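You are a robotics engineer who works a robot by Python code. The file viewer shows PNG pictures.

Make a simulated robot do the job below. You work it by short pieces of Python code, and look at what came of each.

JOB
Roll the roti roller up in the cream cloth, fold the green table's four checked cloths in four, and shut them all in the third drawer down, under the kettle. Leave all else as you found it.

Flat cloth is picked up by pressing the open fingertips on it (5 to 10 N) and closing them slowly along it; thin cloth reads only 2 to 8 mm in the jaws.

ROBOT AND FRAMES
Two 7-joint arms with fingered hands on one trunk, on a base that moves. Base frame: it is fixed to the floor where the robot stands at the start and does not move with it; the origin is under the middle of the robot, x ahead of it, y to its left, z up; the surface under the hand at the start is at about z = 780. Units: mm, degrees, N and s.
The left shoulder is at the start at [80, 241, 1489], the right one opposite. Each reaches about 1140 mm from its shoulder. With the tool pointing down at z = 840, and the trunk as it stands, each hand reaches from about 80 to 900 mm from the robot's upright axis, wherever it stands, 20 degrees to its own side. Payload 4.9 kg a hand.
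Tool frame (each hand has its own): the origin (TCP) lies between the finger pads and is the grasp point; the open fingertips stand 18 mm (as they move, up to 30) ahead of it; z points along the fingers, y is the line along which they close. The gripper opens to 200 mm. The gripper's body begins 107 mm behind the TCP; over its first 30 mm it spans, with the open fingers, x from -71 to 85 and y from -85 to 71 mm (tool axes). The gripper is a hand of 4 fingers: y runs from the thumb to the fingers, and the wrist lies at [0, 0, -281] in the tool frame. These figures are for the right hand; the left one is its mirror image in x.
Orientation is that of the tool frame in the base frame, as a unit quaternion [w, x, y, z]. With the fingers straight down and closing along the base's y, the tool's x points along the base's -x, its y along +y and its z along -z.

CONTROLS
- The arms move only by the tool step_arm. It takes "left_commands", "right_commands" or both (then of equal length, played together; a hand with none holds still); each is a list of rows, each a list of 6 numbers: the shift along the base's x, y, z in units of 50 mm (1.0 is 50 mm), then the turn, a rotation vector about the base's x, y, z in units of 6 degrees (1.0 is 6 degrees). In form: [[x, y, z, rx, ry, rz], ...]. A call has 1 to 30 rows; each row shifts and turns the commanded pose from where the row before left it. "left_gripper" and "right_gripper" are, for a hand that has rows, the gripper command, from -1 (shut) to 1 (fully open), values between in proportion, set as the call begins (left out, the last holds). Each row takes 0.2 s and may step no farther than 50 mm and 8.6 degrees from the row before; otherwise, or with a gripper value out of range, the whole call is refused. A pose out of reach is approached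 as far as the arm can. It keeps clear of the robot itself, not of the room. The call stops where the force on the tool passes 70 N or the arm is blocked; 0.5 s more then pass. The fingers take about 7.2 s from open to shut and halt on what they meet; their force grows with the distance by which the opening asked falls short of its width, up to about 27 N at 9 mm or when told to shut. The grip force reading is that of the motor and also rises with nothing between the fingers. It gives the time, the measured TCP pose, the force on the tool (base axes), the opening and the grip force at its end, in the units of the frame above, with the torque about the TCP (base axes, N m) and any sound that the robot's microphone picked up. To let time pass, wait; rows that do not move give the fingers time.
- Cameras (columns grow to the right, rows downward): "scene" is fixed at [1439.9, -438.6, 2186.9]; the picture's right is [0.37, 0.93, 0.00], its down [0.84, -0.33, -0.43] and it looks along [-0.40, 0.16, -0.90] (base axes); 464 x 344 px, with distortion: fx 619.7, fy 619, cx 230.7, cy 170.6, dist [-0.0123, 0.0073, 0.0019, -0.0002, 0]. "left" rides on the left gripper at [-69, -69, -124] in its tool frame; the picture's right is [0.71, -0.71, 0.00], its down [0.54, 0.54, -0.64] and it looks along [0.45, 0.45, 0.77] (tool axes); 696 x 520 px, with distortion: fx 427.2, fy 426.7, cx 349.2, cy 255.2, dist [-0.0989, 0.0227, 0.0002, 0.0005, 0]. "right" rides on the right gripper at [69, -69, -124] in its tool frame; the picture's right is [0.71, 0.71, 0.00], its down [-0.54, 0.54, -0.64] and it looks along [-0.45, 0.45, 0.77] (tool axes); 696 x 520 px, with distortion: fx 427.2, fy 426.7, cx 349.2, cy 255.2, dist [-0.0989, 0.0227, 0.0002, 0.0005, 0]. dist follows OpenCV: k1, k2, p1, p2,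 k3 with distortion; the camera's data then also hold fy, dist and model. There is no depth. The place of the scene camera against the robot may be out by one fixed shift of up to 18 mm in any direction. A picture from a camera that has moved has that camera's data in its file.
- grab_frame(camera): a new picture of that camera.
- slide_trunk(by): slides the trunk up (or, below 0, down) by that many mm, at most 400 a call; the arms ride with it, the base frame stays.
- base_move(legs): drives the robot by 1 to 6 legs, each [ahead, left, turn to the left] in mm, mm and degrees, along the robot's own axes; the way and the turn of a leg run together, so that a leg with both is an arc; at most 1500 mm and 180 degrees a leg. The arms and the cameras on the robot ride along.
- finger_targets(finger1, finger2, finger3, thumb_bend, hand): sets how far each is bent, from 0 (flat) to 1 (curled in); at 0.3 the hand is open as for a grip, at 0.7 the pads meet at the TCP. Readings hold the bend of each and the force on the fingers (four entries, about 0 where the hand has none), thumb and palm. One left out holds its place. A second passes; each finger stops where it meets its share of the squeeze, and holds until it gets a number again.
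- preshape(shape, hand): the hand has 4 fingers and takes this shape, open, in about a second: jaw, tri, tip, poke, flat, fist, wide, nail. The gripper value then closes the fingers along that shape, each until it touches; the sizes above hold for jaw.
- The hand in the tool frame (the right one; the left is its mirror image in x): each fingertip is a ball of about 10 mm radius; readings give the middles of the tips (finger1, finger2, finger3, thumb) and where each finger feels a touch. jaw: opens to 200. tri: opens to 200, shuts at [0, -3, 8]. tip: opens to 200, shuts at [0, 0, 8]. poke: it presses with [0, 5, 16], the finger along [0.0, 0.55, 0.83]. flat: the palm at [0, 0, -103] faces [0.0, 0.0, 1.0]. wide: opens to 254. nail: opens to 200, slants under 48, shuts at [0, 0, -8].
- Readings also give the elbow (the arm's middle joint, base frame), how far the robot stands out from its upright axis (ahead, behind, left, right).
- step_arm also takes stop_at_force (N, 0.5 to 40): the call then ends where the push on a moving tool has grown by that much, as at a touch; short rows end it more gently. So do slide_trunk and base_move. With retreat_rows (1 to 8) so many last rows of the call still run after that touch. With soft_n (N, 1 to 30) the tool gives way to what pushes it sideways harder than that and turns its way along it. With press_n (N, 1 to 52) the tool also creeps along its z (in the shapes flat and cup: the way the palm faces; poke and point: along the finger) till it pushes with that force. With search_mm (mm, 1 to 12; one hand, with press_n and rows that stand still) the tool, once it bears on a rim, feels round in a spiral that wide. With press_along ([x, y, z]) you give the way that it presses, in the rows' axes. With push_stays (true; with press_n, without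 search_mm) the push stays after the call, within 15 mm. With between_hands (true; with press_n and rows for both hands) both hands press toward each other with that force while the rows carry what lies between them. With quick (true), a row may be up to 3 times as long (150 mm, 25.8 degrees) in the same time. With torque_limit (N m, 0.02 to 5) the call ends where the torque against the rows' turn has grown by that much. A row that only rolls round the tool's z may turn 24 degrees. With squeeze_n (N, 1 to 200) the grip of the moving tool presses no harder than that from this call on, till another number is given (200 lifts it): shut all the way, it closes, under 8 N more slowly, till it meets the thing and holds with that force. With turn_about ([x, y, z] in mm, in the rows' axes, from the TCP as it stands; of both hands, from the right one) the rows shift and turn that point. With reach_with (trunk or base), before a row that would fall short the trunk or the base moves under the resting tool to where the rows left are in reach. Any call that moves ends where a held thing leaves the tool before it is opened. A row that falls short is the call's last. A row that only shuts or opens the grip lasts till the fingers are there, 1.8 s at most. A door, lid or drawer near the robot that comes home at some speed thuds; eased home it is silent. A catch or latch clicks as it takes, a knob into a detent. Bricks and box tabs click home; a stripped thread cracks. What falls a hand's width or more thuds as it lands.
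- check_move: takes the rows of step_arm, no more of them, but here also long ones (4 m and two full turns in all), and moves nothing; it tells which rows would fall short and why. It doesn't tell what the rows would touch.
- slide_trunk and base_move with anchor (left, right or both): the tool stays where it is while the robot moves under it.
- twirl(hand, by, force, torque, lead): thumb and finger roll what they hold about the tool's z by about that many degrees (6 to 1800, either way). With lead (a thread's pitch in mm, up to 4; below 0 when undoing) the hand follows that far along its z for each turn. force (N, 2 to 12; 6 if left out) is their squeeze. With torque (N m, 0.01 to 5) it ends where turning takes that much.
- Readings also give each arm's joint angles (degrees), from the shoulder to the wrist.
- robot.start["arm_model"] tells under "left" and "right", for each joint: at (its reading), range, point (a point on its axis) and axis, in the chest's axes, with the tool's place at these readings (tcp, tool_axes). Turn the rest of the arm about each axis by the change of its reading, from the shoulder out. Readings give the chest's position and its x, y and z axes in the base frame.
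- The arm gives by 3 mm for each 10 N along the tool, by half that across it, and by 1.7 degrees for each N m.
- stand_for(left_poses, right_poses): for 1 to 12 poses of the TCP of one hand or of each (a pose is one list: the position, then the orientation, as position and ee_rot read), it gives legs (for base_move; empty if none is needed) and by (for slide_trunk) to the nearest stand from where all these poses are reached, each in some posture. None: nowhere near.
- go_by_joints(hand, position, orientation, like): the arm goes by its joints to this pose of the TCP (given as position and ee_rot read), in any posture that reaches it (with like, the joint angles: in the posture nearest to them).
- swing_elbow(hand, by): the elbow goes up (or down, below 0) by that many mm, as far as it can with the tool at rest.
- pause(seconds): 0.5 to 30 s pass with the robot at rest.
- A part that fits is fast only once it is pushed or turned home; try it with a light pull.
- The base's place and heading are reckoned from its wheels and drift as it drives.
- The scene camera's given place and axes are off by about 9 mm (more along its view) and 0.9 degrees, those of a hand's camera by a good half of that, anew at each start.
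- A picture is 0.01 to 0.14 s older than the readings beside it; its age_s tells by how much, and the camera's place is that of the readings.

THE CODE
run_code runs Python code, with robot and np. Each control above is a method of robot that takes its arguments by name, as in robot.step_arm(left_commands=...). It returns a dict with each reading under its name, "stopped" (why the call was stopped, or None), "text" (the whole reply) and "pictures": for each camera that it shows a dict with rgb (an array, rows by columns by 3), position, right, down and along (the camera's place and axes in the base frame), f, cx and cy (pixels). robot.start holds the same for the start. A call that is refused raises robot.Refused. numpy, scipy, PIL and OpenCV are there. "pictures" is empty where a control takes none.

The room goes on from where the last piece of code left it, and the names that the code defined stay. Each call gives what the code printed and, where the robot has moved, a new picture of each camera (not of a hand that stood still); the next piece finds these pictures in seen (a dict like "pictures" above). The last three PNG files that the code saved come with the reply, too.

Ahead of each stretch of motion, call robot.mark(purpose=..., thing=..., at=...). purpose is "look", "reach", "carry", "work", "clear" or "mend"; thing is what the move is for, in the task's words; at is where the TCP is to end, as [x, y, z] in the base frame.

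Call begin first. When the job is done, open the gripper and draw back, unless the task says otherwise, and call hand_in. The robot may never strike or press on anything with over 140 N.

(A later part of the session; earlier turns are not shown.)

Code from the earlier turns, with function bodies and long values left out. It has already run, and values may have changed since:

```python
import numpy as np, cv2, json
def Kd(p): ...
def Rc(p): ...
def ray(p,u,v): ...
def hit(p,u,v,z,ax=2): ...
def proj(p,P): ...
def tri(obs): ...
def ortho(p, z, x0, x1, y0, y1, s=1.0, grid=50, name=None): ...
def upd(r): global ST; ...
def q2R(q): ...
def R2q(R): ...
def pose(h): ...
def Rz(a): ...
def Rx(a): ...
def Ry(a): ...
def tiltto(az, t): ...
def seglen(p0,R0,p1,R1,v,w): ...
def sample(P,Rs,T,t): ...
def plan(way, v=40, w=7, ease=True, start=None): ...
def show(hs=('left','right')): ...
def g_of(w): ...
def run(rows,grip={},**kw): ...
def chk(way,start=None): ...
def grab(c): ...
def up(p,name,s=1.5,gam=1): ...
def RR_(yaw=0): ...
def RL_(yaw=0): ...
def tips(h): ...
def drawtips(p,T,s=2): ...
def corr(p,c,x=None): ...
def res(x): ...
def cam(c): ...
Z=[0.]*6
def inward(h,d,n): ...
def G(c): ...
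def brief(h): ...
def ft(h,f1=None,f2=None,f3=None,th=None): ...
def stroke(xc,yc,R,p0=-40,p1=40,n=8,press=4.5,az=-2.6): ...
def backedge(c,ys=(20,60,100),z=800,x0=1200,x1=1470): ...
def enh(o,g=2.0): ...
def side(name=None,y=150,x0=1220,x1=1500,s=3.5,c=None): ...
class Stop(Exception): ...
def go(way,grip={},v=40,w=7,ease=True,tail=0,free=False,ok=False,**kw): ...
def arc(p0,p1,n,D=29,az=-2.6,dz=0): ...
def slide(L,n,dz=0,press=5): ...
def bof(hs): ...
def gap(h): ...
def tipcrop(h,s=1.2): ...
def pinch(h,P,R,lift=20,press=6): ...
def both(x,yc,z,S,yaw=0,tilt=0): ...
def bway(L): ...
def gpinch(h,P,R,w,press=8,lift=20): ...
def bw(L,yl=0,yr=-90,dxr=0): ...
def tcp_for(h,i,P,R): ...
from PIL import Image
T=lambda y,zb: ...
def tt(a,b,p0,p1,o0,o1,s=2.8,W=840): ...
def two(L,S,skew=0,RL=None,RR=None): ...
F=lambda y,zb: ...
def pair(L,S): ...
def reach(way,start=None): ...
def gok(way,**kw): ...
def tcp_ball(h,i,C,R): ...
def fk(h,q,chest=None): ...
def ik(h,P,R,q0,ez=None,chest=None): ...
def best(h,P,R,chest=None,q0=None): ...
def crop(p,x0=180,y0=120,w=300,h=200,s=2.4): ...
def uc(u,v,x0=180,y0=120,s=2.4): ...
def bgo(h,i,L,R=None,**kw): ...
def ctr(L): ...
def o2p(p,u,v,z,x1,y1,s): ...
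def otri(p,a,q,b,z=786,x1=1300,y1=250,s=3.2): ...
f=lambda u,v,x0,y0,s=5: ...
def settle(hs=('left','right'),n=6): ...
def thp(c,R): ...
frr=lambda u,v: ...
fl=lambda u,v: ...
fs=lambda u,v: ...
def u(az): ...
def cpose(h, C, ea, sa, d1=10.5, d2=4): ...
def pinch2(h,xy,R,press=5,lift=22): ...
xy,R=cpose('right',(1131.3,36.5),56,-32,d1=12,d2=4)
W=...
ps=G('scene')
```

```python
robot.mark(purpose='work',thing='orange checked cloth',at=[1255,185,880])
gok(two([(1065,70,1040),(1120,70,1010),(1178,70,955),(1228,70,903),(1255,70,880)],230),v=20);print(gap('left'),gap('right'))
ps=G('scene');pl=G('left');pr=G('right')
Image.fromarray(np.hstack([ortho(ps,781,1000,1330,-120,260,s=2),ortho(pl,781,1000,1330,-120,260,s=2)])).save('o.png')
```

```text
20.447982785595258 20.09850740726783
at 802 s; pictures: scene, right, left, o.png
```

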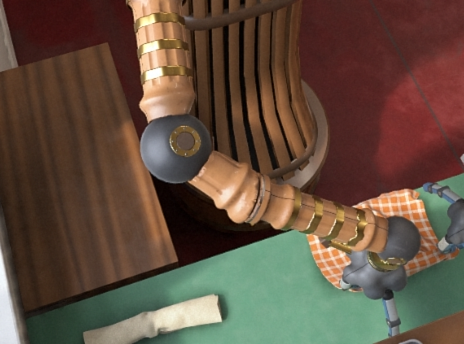

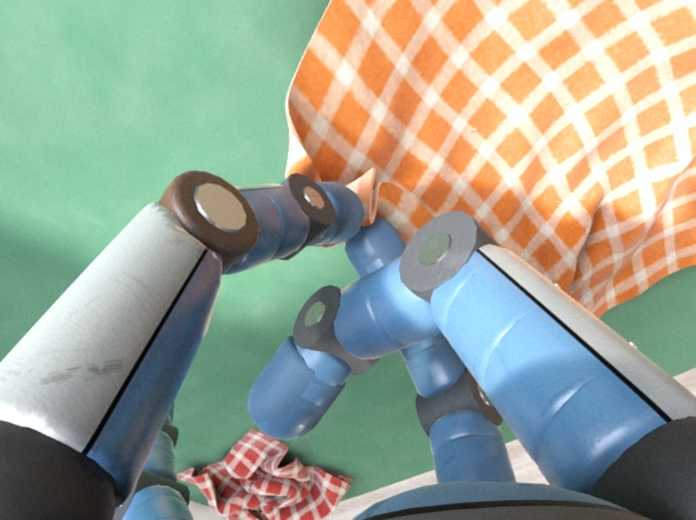

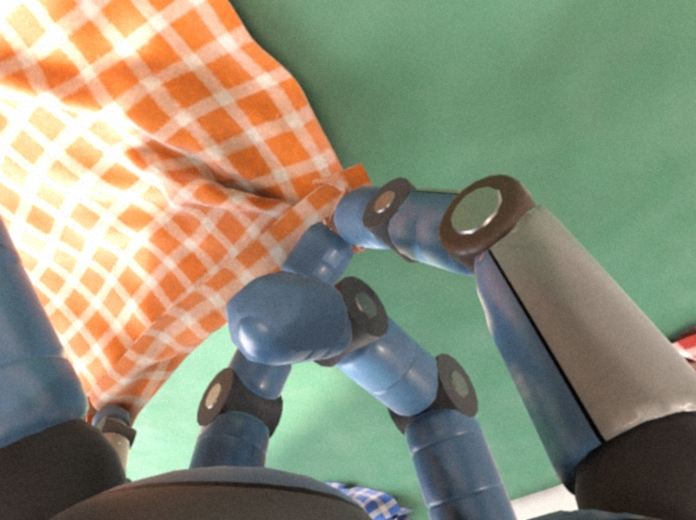

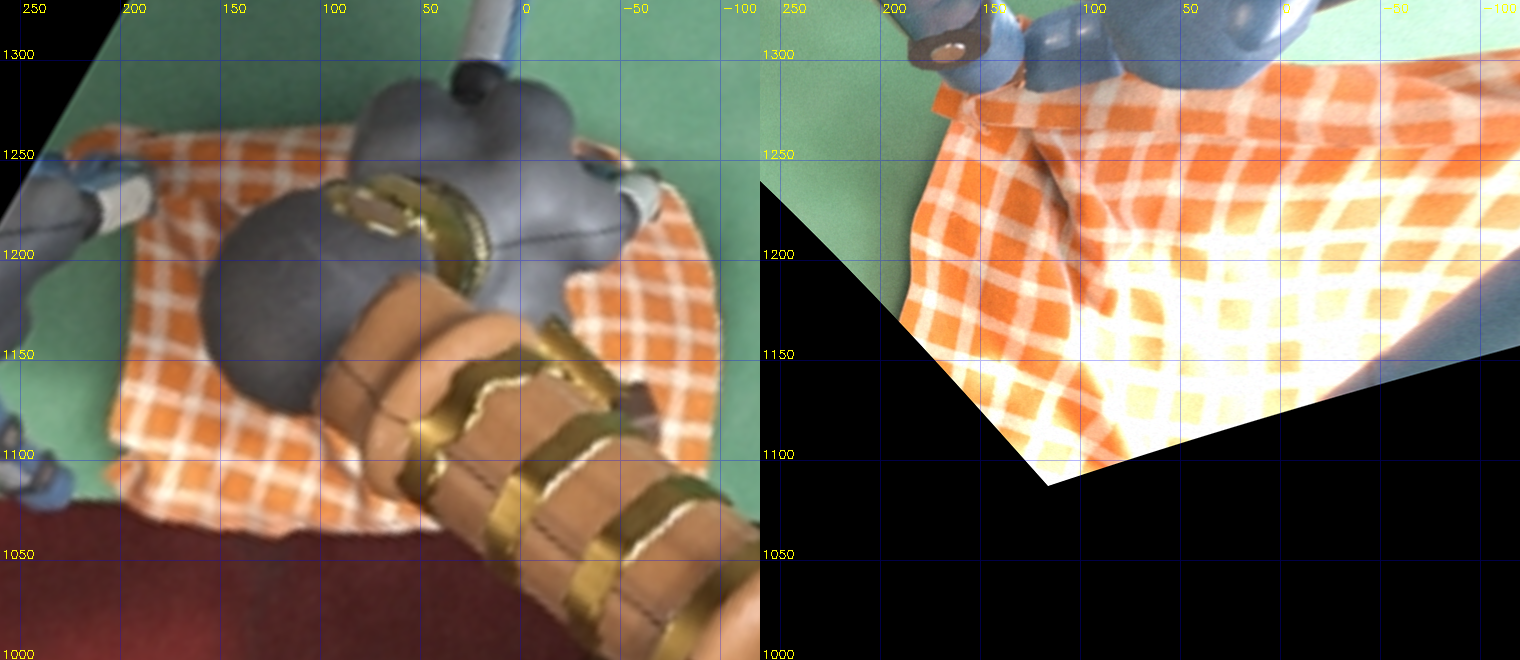

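```python
robot.mark(purpose='work',thing='orange checked cloth',at=[1300,185,872])
gok(two([(1300,70,872)],230),v=14)
ps=G('scene');pl=G('left');pr=G('right')
Image.fromarray(ortho(ps,781,1020,1320,-120,260,s=3)).save('o.png')
```

```text
at 804 s; pictures: scene, right, left, o.png
```

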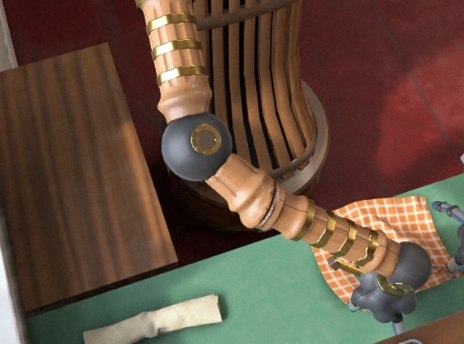

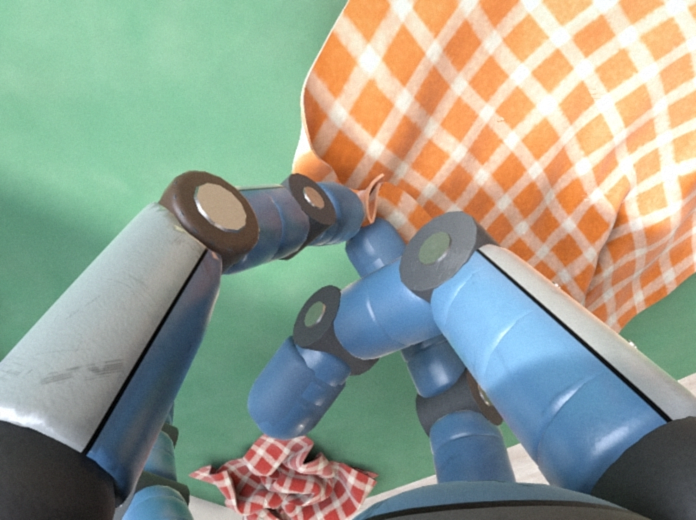

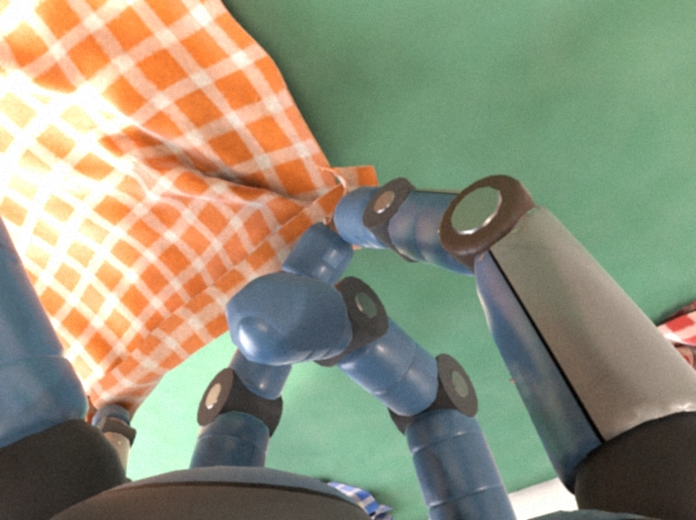

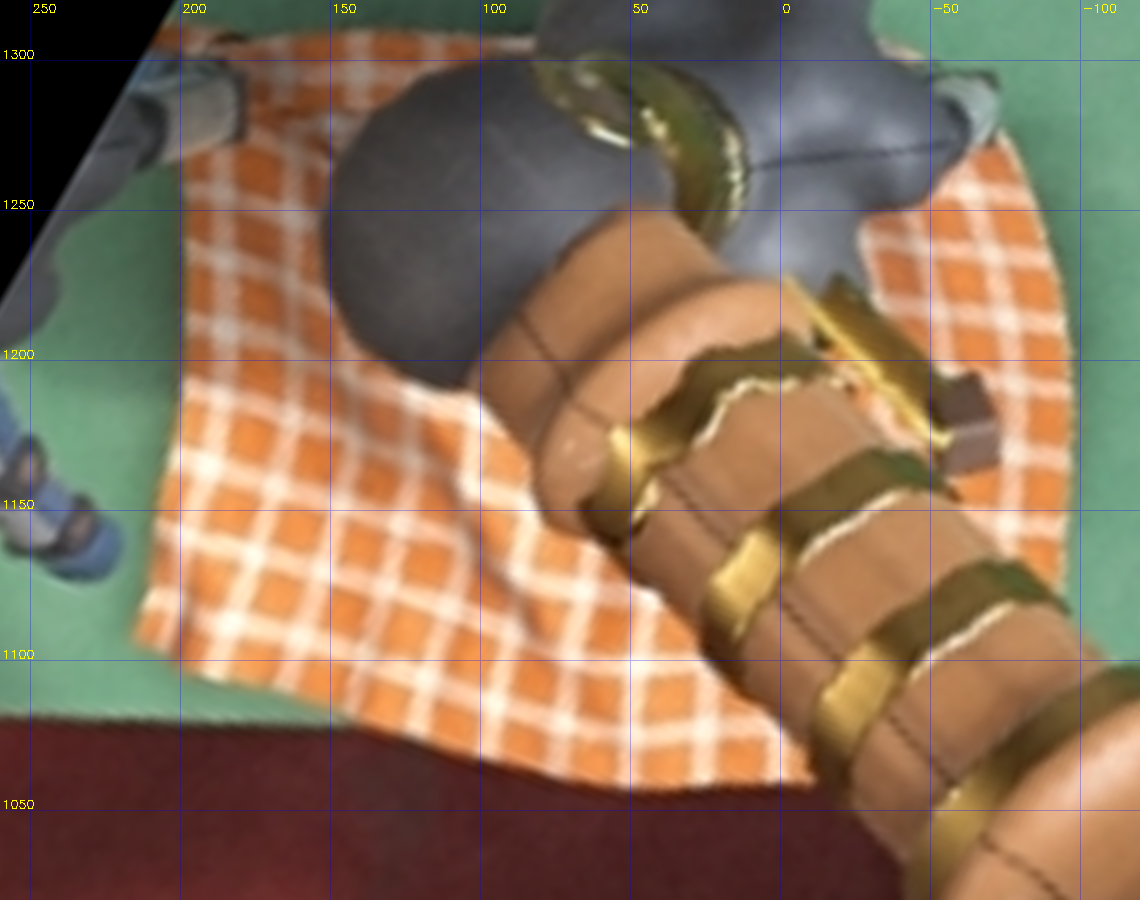

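```python
robot.mark(purpose='mend',thing='orange checked cloth',at=[1343,185,812])
gok(two([(1325,70,842),(1343,70,812)],230),v=16)
ft('left',None,.62,None,.585);ft('right',None,.585,None,.68)
ft('right',None,.585,None,.62)
robot.mark(purpose='reach',thing='orange checked cloth',at=[1040,-110,800])
Rq=tiltto(35,38)*RR_(-55)
gok({'left':[((1345,188,850),None),((1220,190,875),None),((1125,180,850),RL_(10))],'right':[((1345,-48,850),None),((1200,-90,880),tiltto(35,15)*RR_(-25)),((1035,-115,835),Rq)]},v=32,w=7)
ft('left',None,.68,None,.585);ft('right',None,.52,None,.68)
ps=G('scene');pl=G('left');pr=G('right')
Image.fromarray(np.hstack([ortho(ps,781,1020,1400,-130,260,s=2),ortho(pl,782,1020,1400,-130,260,s=2)])).save('o.png')
```

```text
left 808.0 [1343.8, 185.0, 812.2] F [-0.9, -0.6, -0.3] w 131.4 g 0.0 b [0.03, 0.62, 1.0, 0.58] tips [[-140.3, -9.3], [29.4, 7.7], [-25.8, -56.1], [-40.5, 7.6]] 
right 809.3 [1343.2, -44.9, 813.3] F [-0.9, 0.0, -1.1] w 54.4 g 0.0 b [1.0, 0.6, 0.01, 0.69] tips [[-26.4, -56.9], [34.3, 7.1], [-140.5, -9.8], [-12.1, 5.8]] 
right 810.6 [1343.2, -45.0, 813.3] F [-0.9, 0.0, -1.1] w 59.8 g 0.0 b [1.0, 0.58, 0.01, 0.63] tips [[-26.4, -56.9], [39.6, 9.3], [-140.5, -9.8], [-27.8, 7.9]] 
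left 815.4 [1124.5, 179.8, 850.7] F [-0.9, -1.2, 0.5] w 131.4 g 0.1 b [0.03, 0.68, 1.0, 0.58] tips [[-140.3, -9.3], [14.8, 8.8], [-25.8, -56.1], [-40.5, 7.6]] 
right 816.6 [1034.5, -115.3, 834.4] F [-0.2, 0.3, -1.1] w 55.1 g 0.0 b [1.0, 0.52, 0.01, 0.69] tips [[-26.4, -56.9], [54.9, 7.6], [-140.5, -9.8], [-14.0, 6.6]]
at 817 s; pictures: scene, right, left, o.png
```

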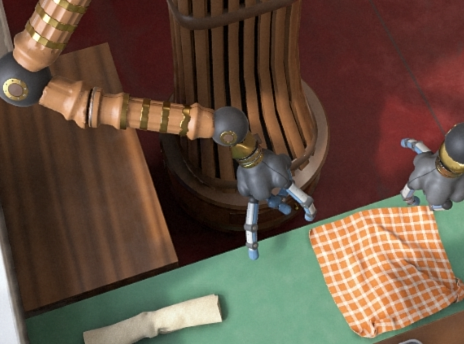

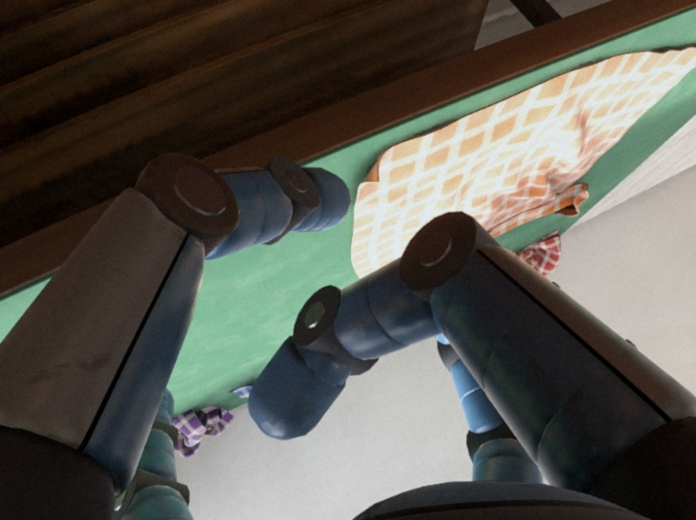

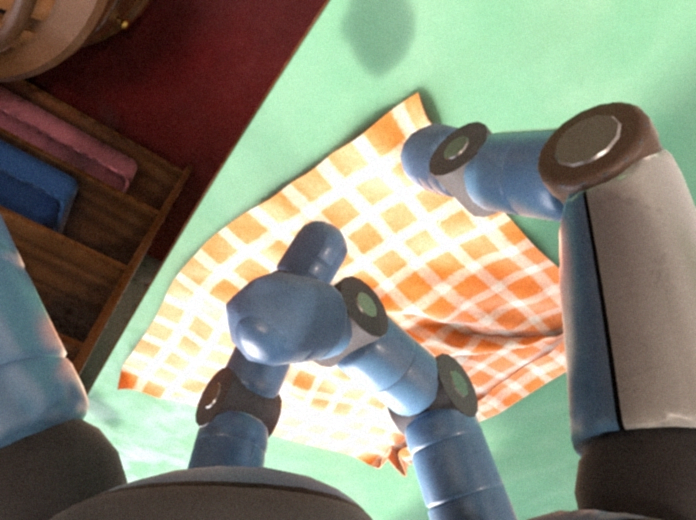

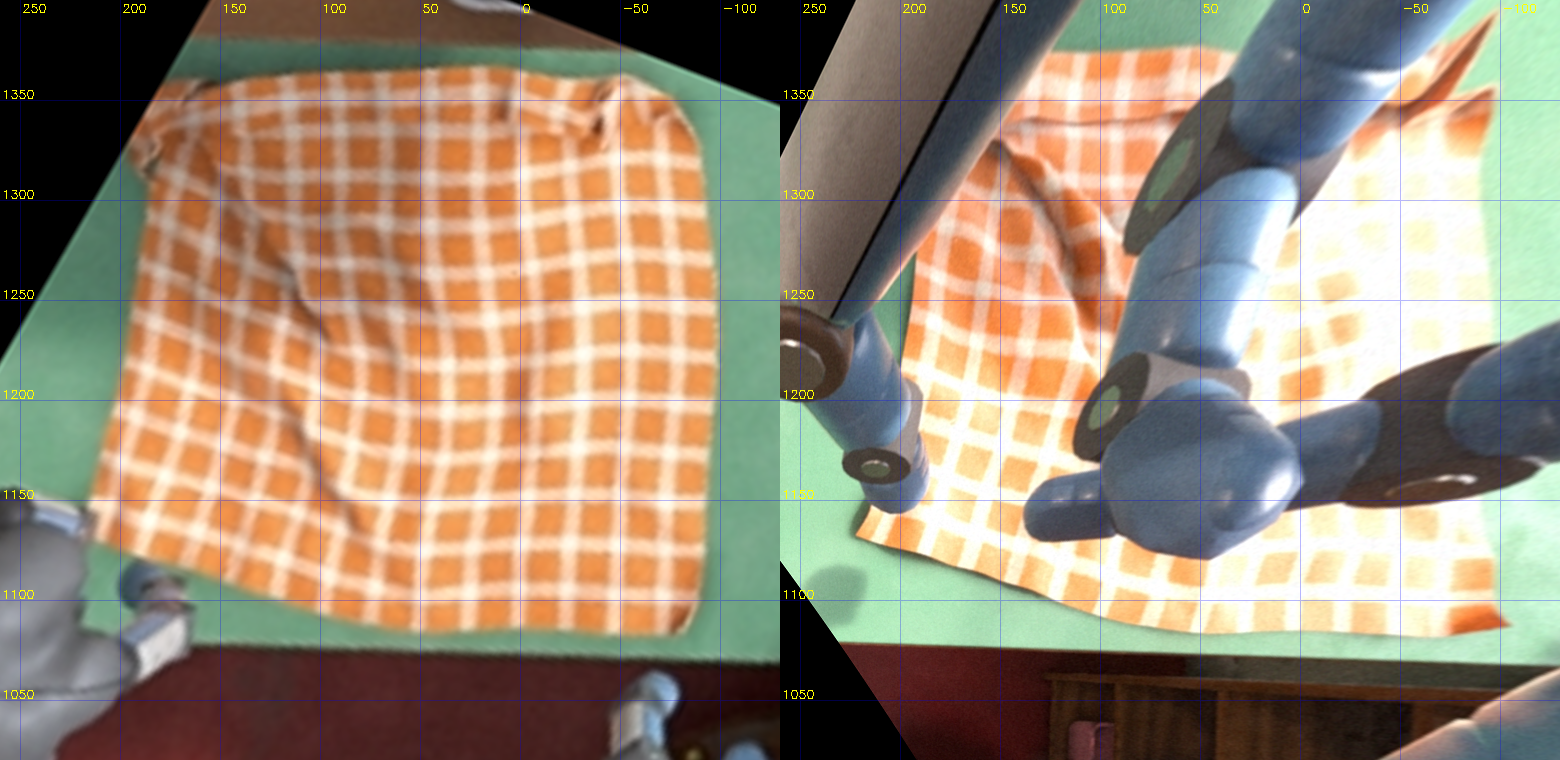

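```python
xl,Rl=cpose('left',(1131,221),-104,-22,d1=11.5);xr,Rr=cpose('right',(1083.5,-89),90,-3,d1=11.5);print(xl,xr)
robot.mark(purpose='reach',thing='orange checked cloth',at=[xl[0],xl[1],801])
ft('right',None,.68,None,.585)
gok({'left':[((xl[0],xl[1],832),Rl)],'right':[((xr[0]+4,xr[1]+8,832),Rr)]},v=22,w=8)
pl=G('left');pr=G('right');brief('right')
Image.fromarray(np.hstack([ortho(pl,782,1090,1200,140,250,s=7,grid=10),ortho(pr,782,1050,1160,-120,-10,s=7,grid=10)])).save('o.png')
```

```text
[1131.1  173.9] [1095.   -45.6]
right 817.9 [1034.5, -115.3, 834.4] F [-0.2, 0.3, -1.1] w 65.5 g 0.1 b [1.0, 0.6, 0.01, 0.58] tips [[-26.4, -56.9], [32.8, 11.9], [-140.5, -9.8], [-40.1, 7.6]] 
right 820.4 [1098.4, -37.0, 832.7] F [-0.6, 0.7, -1.1] w 65.9 g 0.0 b [1.0, 0.68, 0.01, 0.58] tips [[-26.4, -56.9], [15.3, 8.9], [-140.5, -9.8], [-40.2, 7.8]]
at 820 s; pictures: scene, right, left, o.png
```

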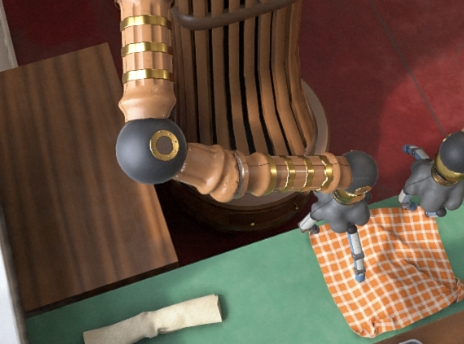

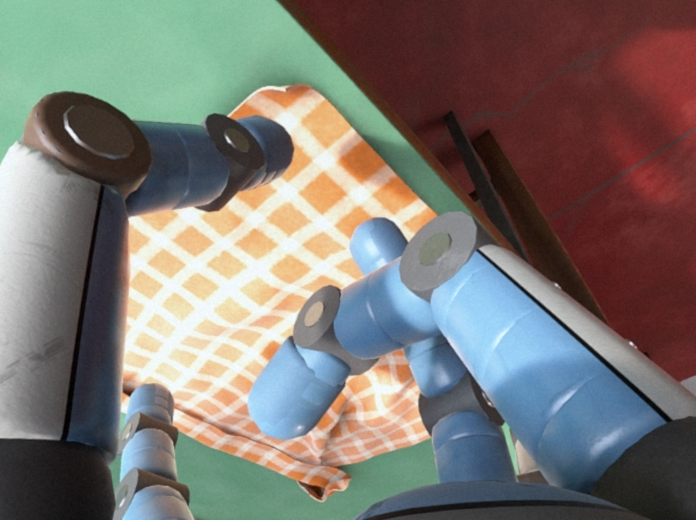

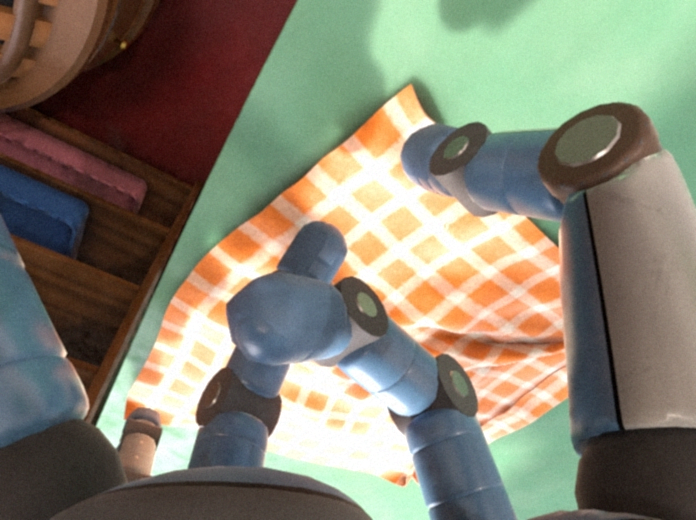

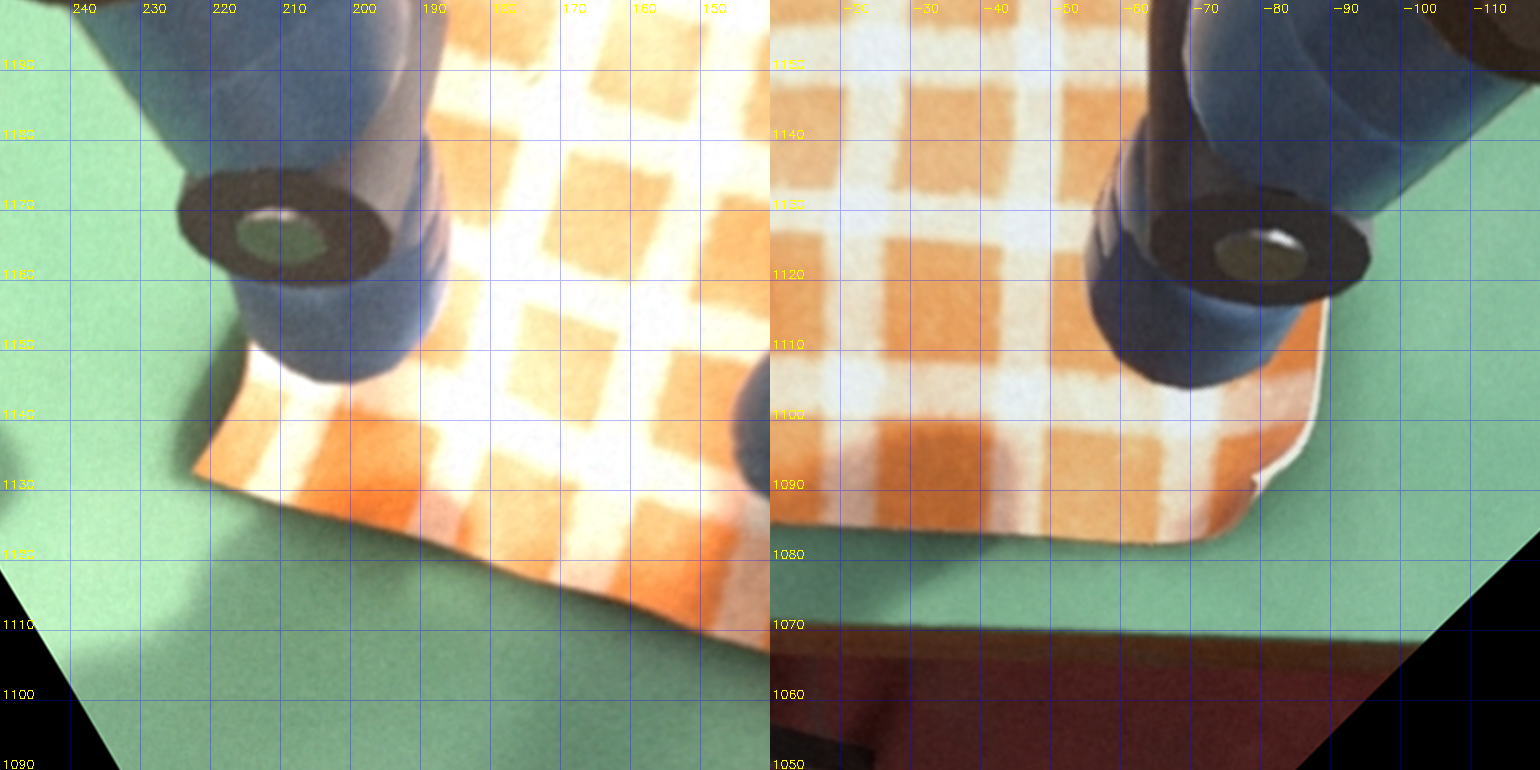

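```python
xl,Rl=cpose('left',(1132.5,221.5),-106,-22,d1=12);xr,Rr=cpose('right',(1083.3,-88),90,-3,d1=12)
def pinch_both(xl,Rl,xr,Rr,press=3,pre=(0,0)):
    gok({'left':[((*xl,811),Rl),((*xl,801.5),None)],'right':[((xr[0]+pre[0],xr[1]+pre[1],809),Rr),((*xr,801.5),None)]},v=10,w=8)
    run({'left':[Z]*3,'right':[Z]*3},press_n=press);brief('left');brief('right');fr=[np.vstack([crop(G(h),200,90,s=1.8) for h in ('left','right')])]
    ft('left',None,.68,None,.68);ft('right',None,.68,None,.68);fr.append(np.vstack([crop(G(h),200,90,s=1.8) for h in ('left','right')]))
    ft('left',None,.77,None,.77);ft('right',None,.77,None,.77)
    gok({'left':[((*xl,825),None)],'right':[((*xr,825),None)]},v=10);fr.append(np.vstack([crop(G(h),200,90,s=1.8) for h in ('left','right')]));print('gaps',gap('left'),gap('right'))
    return np.hstack(fr)
Image.fromarray(pinch_both(xl,Rl,xr,Rr,pre=(4,8))).save('o.png')
```

```text
left 822.9 [1131.0, 174.4, 800.5] F [0.5, -1.2, 2.4] w 131.4 g 0.0 b [0.03, 0.68, 1.0, 0.58] tips [[-140.3, -9.3], [13.3, 7.8], [-25.8, -56.1], [-40.5, 7.6]] 
right 822.9 [1095.6, -45.1, 800.1] F [0.2, 0.7, 3.1] w 65.5 g 0.1 b [1.0, 0.68, 0.01, 0.58] tips [[-26.4, -56.9], [15.3, 8.9], [-140.5, -9.8], [-40.2, 7.8]] 
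left 824.2 [1131.6, 175.9, 800.8] F [-0.4, 2.5, 7.9] w 127.1 g 0.0 b [0.03, 0.68, 1.0, 0.7] tips [[-140.3, -9.3], [14.9, 8.7], [-25.8, -56.1], [-16.8, 8.5]] 
right 826.2 [1096.1, -44.8, 799.3] F [-0.9, 0.5, 2.1] w 54.7 g 0.1 b [1.0, 0.69, 0.01, 0.69] tips [[-26.4, -56.9], [13.7, 7.9], [-140.5, -9.8], [-12.2, 6.0]] 
left 827.0 [1131.5, 175.1, 800.0] F [-0.7, -0.7, 1.4] w 126.0 g 0.2 b [0.03, 0.69, 1.0, 0.7] tips [[-140.3, -9.3], [12.3, 8.2], [-25.8, -56.1], [-6.2, 4.8]] 
right 827.9 [1096.1, -45.7, 799.0] F [0.0, -0.4, -0.2] w 52.6 g 0.0 b [1.0, 0.69, 0.01, 0.71] tips [[-26.4, -56.9], [14.2, 6.5], [-140.5, -9.8], [-5.0, 5.0]] 
gaps 20.896171898220977 19.25876423865249
at 830 s; pictures: scene, right, left, o.png
```

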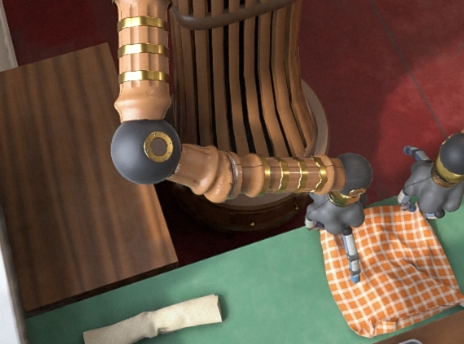

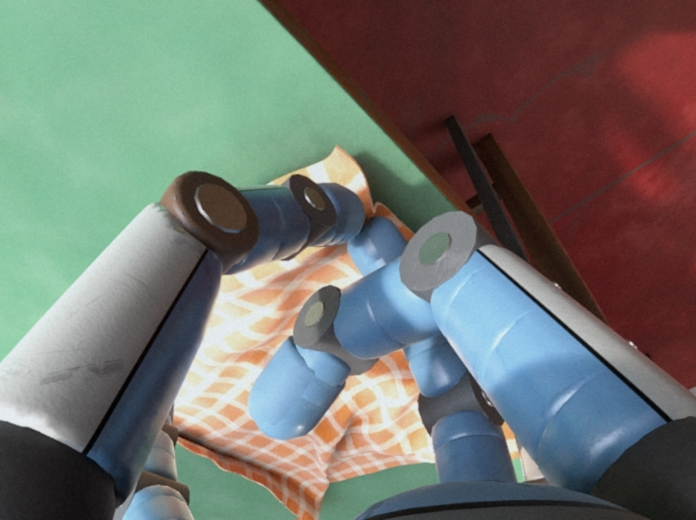

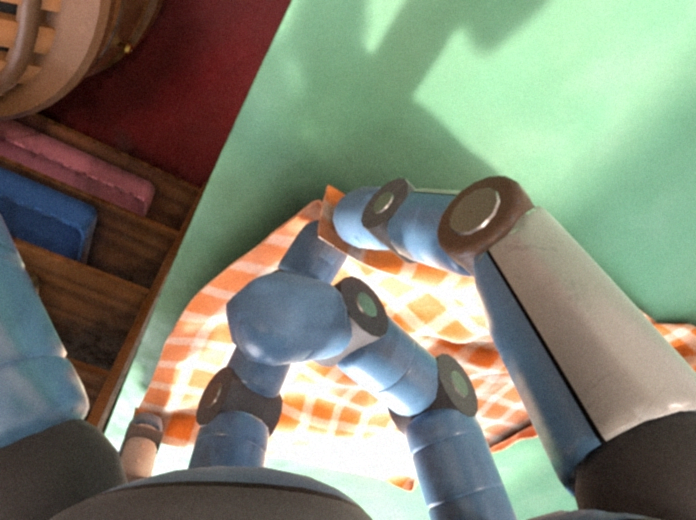

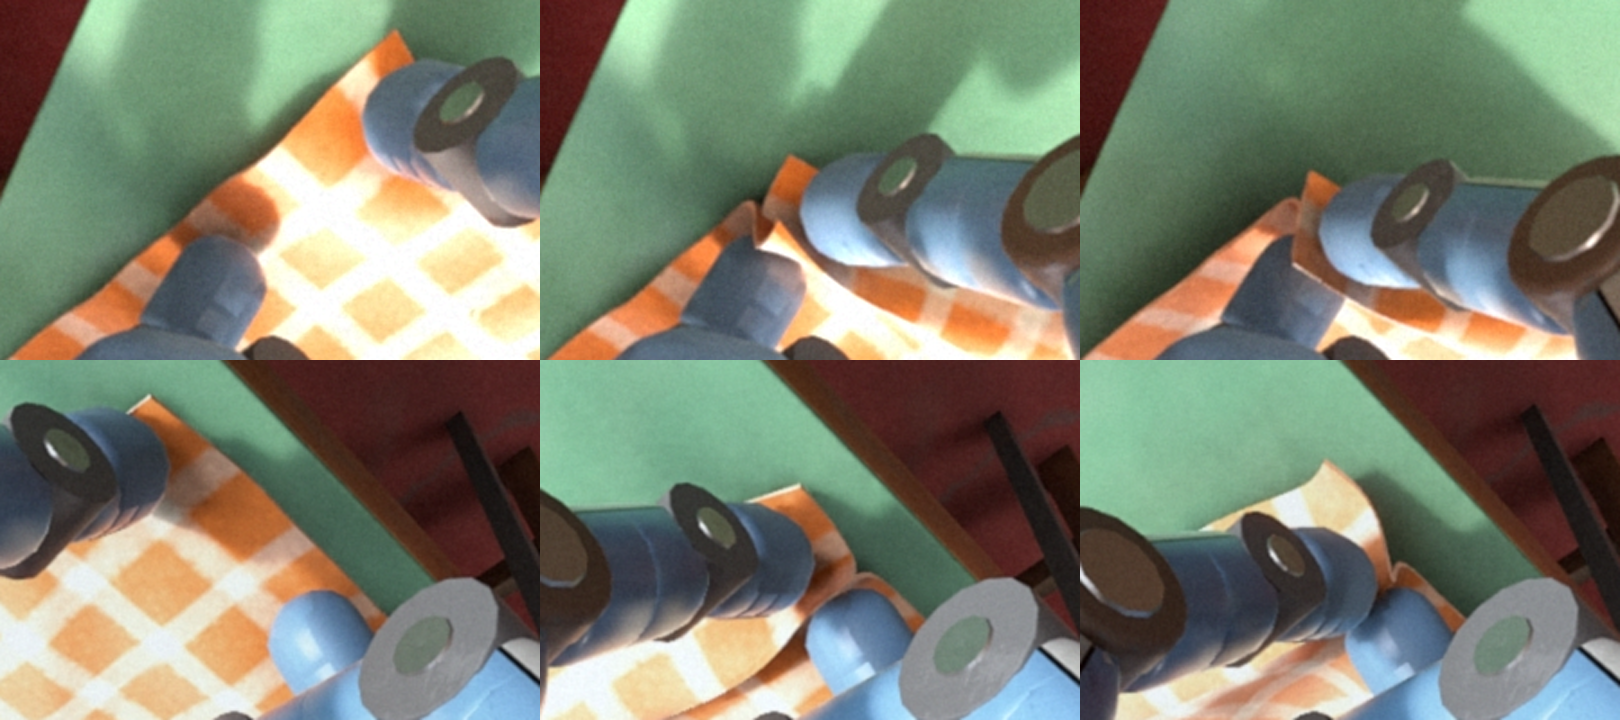

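```python
robot.mark(purpose='work',thing='orange checked cloth',at=[1010,179,1050])
W={'left':[((1135,176,885),RL_(8)),((1140,178,1000),RL_(0)),((1120,179,1100),None)],'right':[((1112,-42,885),RR_(0)),((1138,-40,1000),None),((1120,-39,1100),None)]}
gok(W,v=26,w=7);print(gap('left'),gap('right'))
if min(gap('left'),gap('right'))>17:
    gok(two([(1060,70,1110),(1015,70,1095),(1010,70,1040)],218),v=22);print(gap('left'),gap('right'))
    ps=G('scene');Image.fromarray(cv2.resize(ps['rgb'][40:270,260:464],None,fx=4,fy=4,interpolation=cv2.INTER_CUBIC)).save('s.png')
```

```text
21.02831424532171 19.25876423865249
21.02831424532171 19.25876423865249
at 837 s; pictures: scene, right, left, s.png
```

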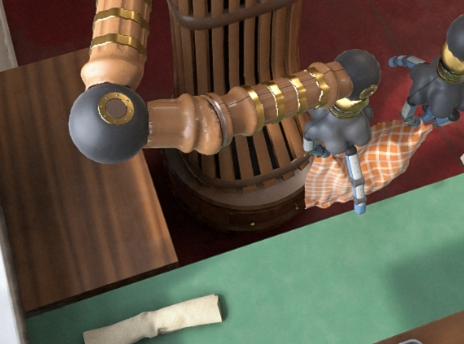

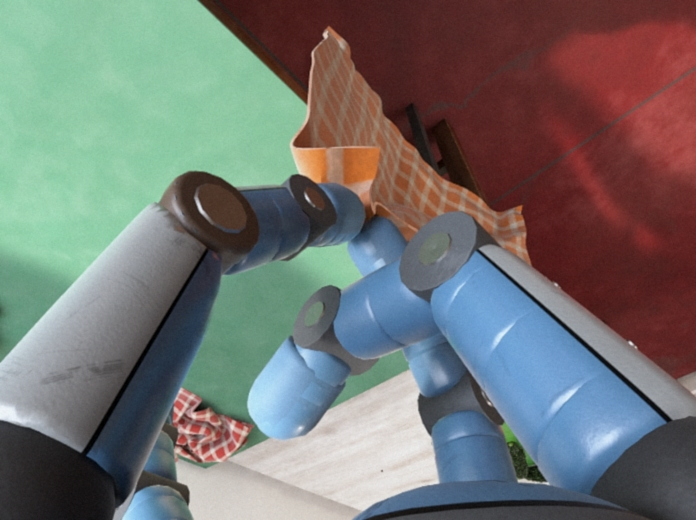

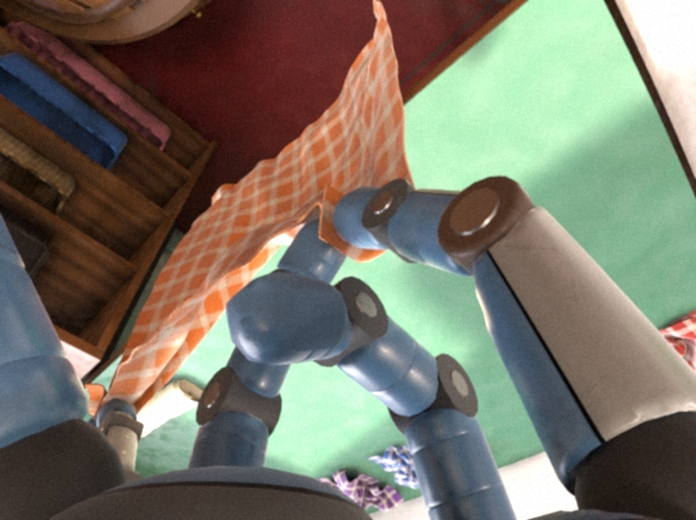

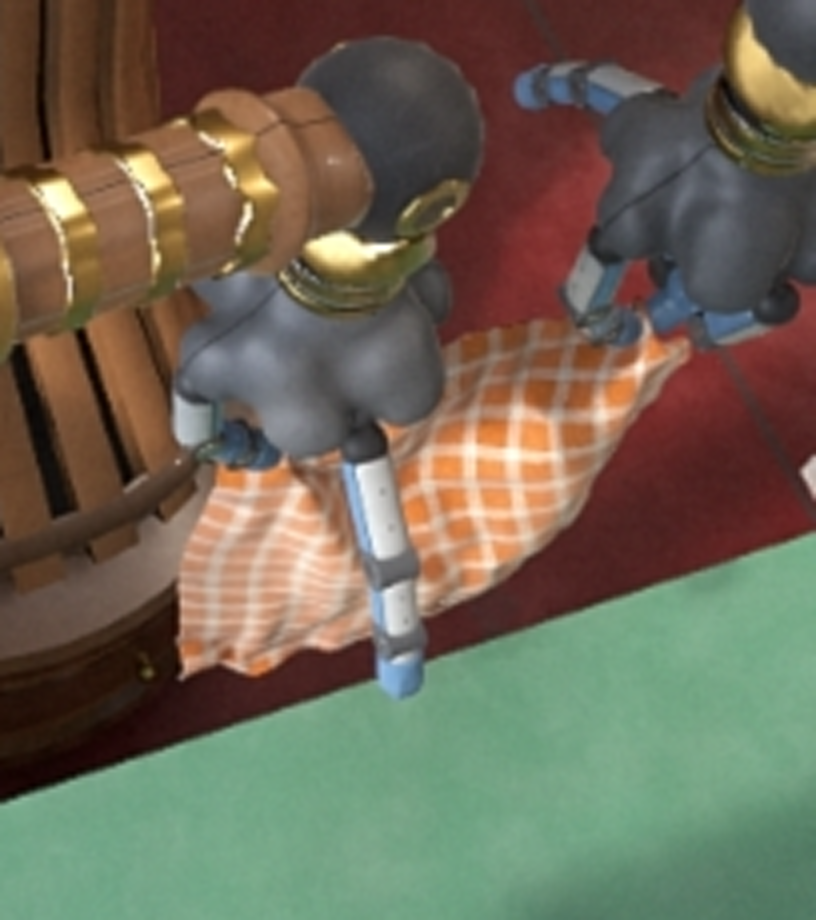

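```python
pl=G('left');pr=G('right')
print(tri([(pr,329,27),(ps,260+183/4,40+677/4)]),tri([(pl,376,0),(pr,523,207)]))
robot.mark(purpose='work',thing='orange checked cloth',at=[1265,186,880])
gok({'left':[((x+3,70+S/2,z),None) for x,z,S in ((1065,1035,226),(1120,1005,232),(1178,952,232),(1228,903,232),(1258,882,232))],
     'right':[((x-3,70-S/2,z),None) for x,z,S in ((1065,1035,226),(1120,1005,232),(1178,952,232),(1228,903,232),(1258,882,232))]},v=20);print(gap('left'),gap('right'))
ps=G('scene');Image.fromarray(ortho(ps,778,1020,1320,-120,260,s=3)).save('o.png')
```

```text
(array([1017.4,  -54.4,  729.4]), array([0.7, 0.7])) (array([994.4, 223.7, 766.4]), array([4., 4.]))
21.02831424532171 19.25876423865249
at 841 s; pictures: scene, right, left, o.png
```

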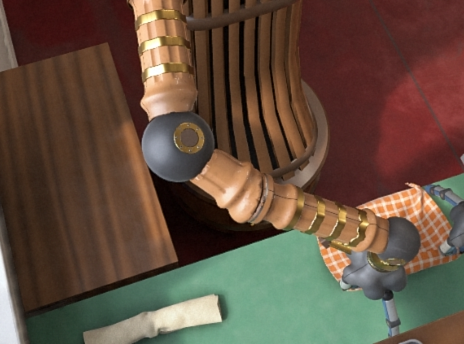

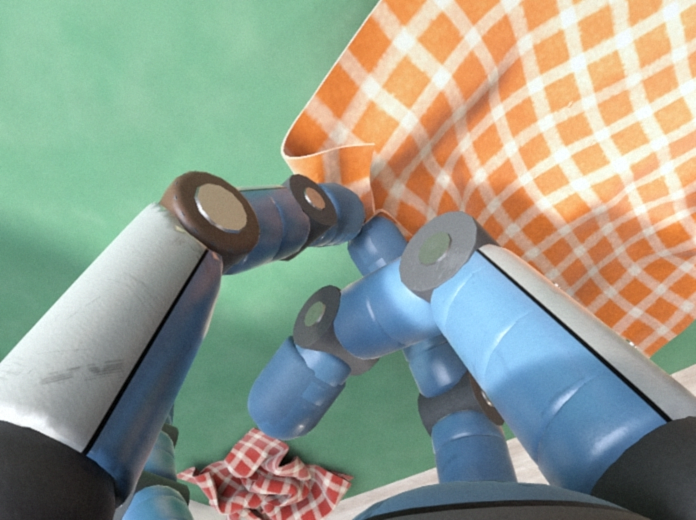

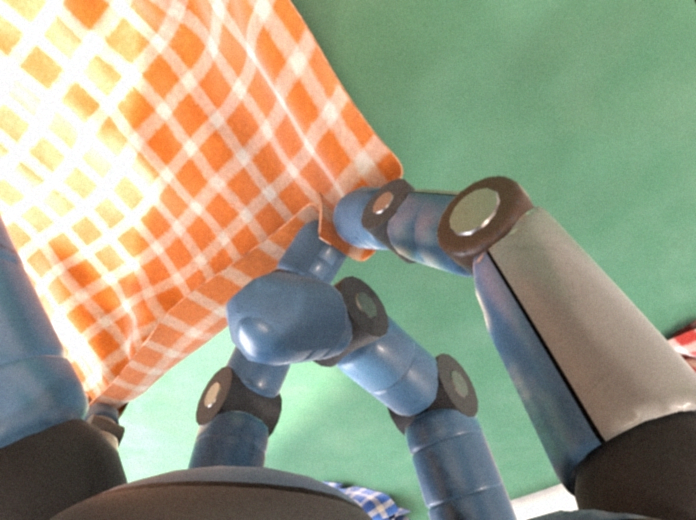

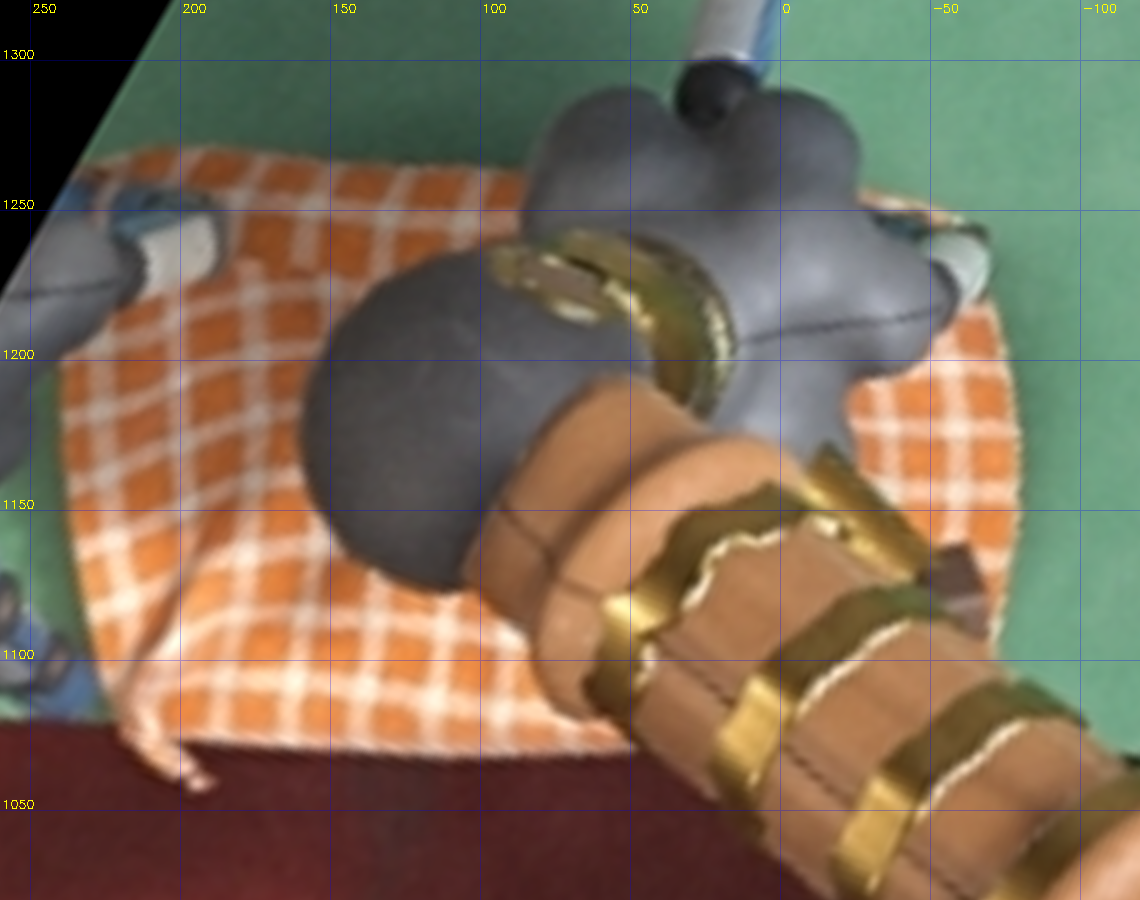

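```python
gok({'left':[((1286,186,880),None)],'right':[((1293,-46,880),None)]},v=12);print(gap('left'),gap('right'))
ps=G('scene');Image.fromarray(ortho(ps,778,1020,1320,-120,260,s=3)).save('o.png')
```

```text
21.02831424532171 19.25876423865249
at 843 s; pictures: scene, right, left, o.png
```

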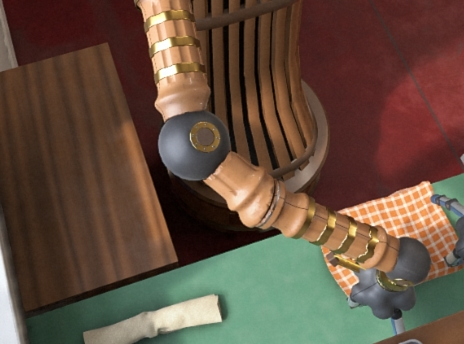

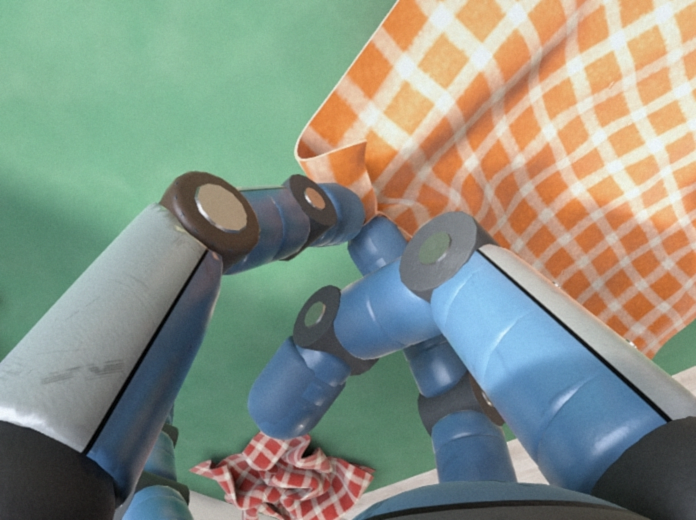

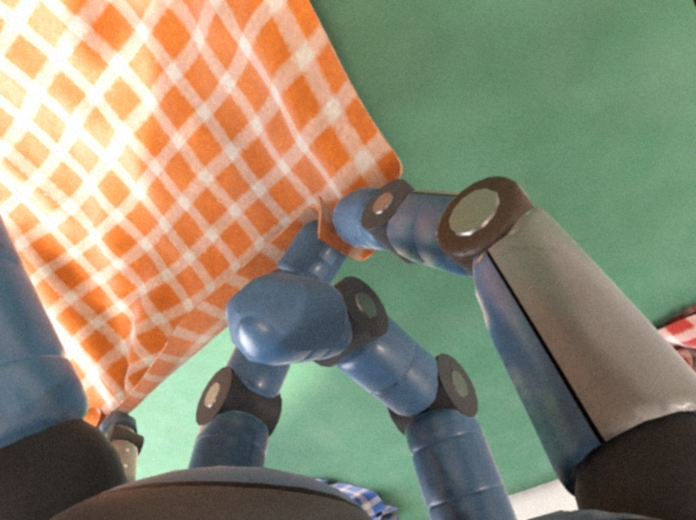

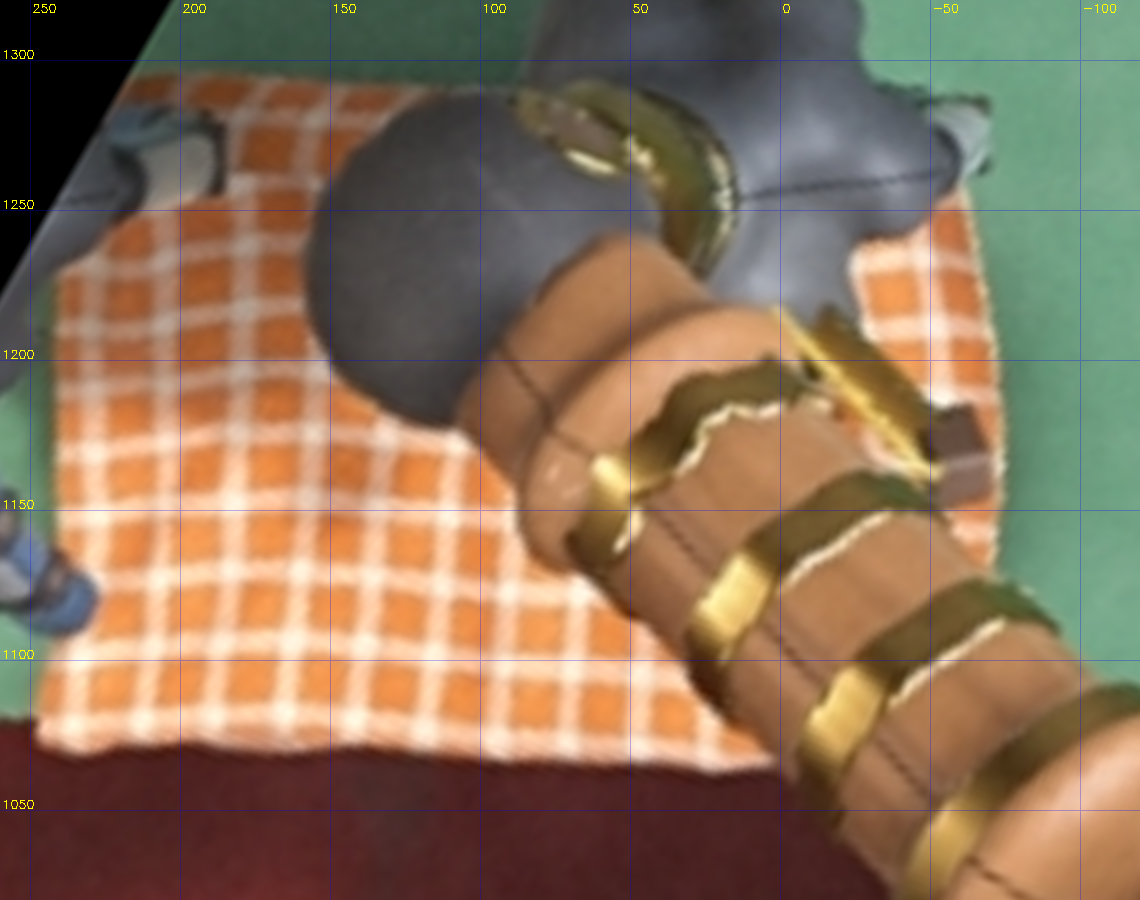

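```python
gok({'left':[((1302,186,880),None)],'right':[((1308,-46,880),None)]},v=8);print(gap('left'),gap('right'))
ps=G('scene');Image.fromarray(ortho(ps,778,1020,1320,-120,260,s=3)).save('o.png')
```

```text
21.02831424532171 19.25876423865249
at 846 s; pictures: scene, right, left, o.png
```

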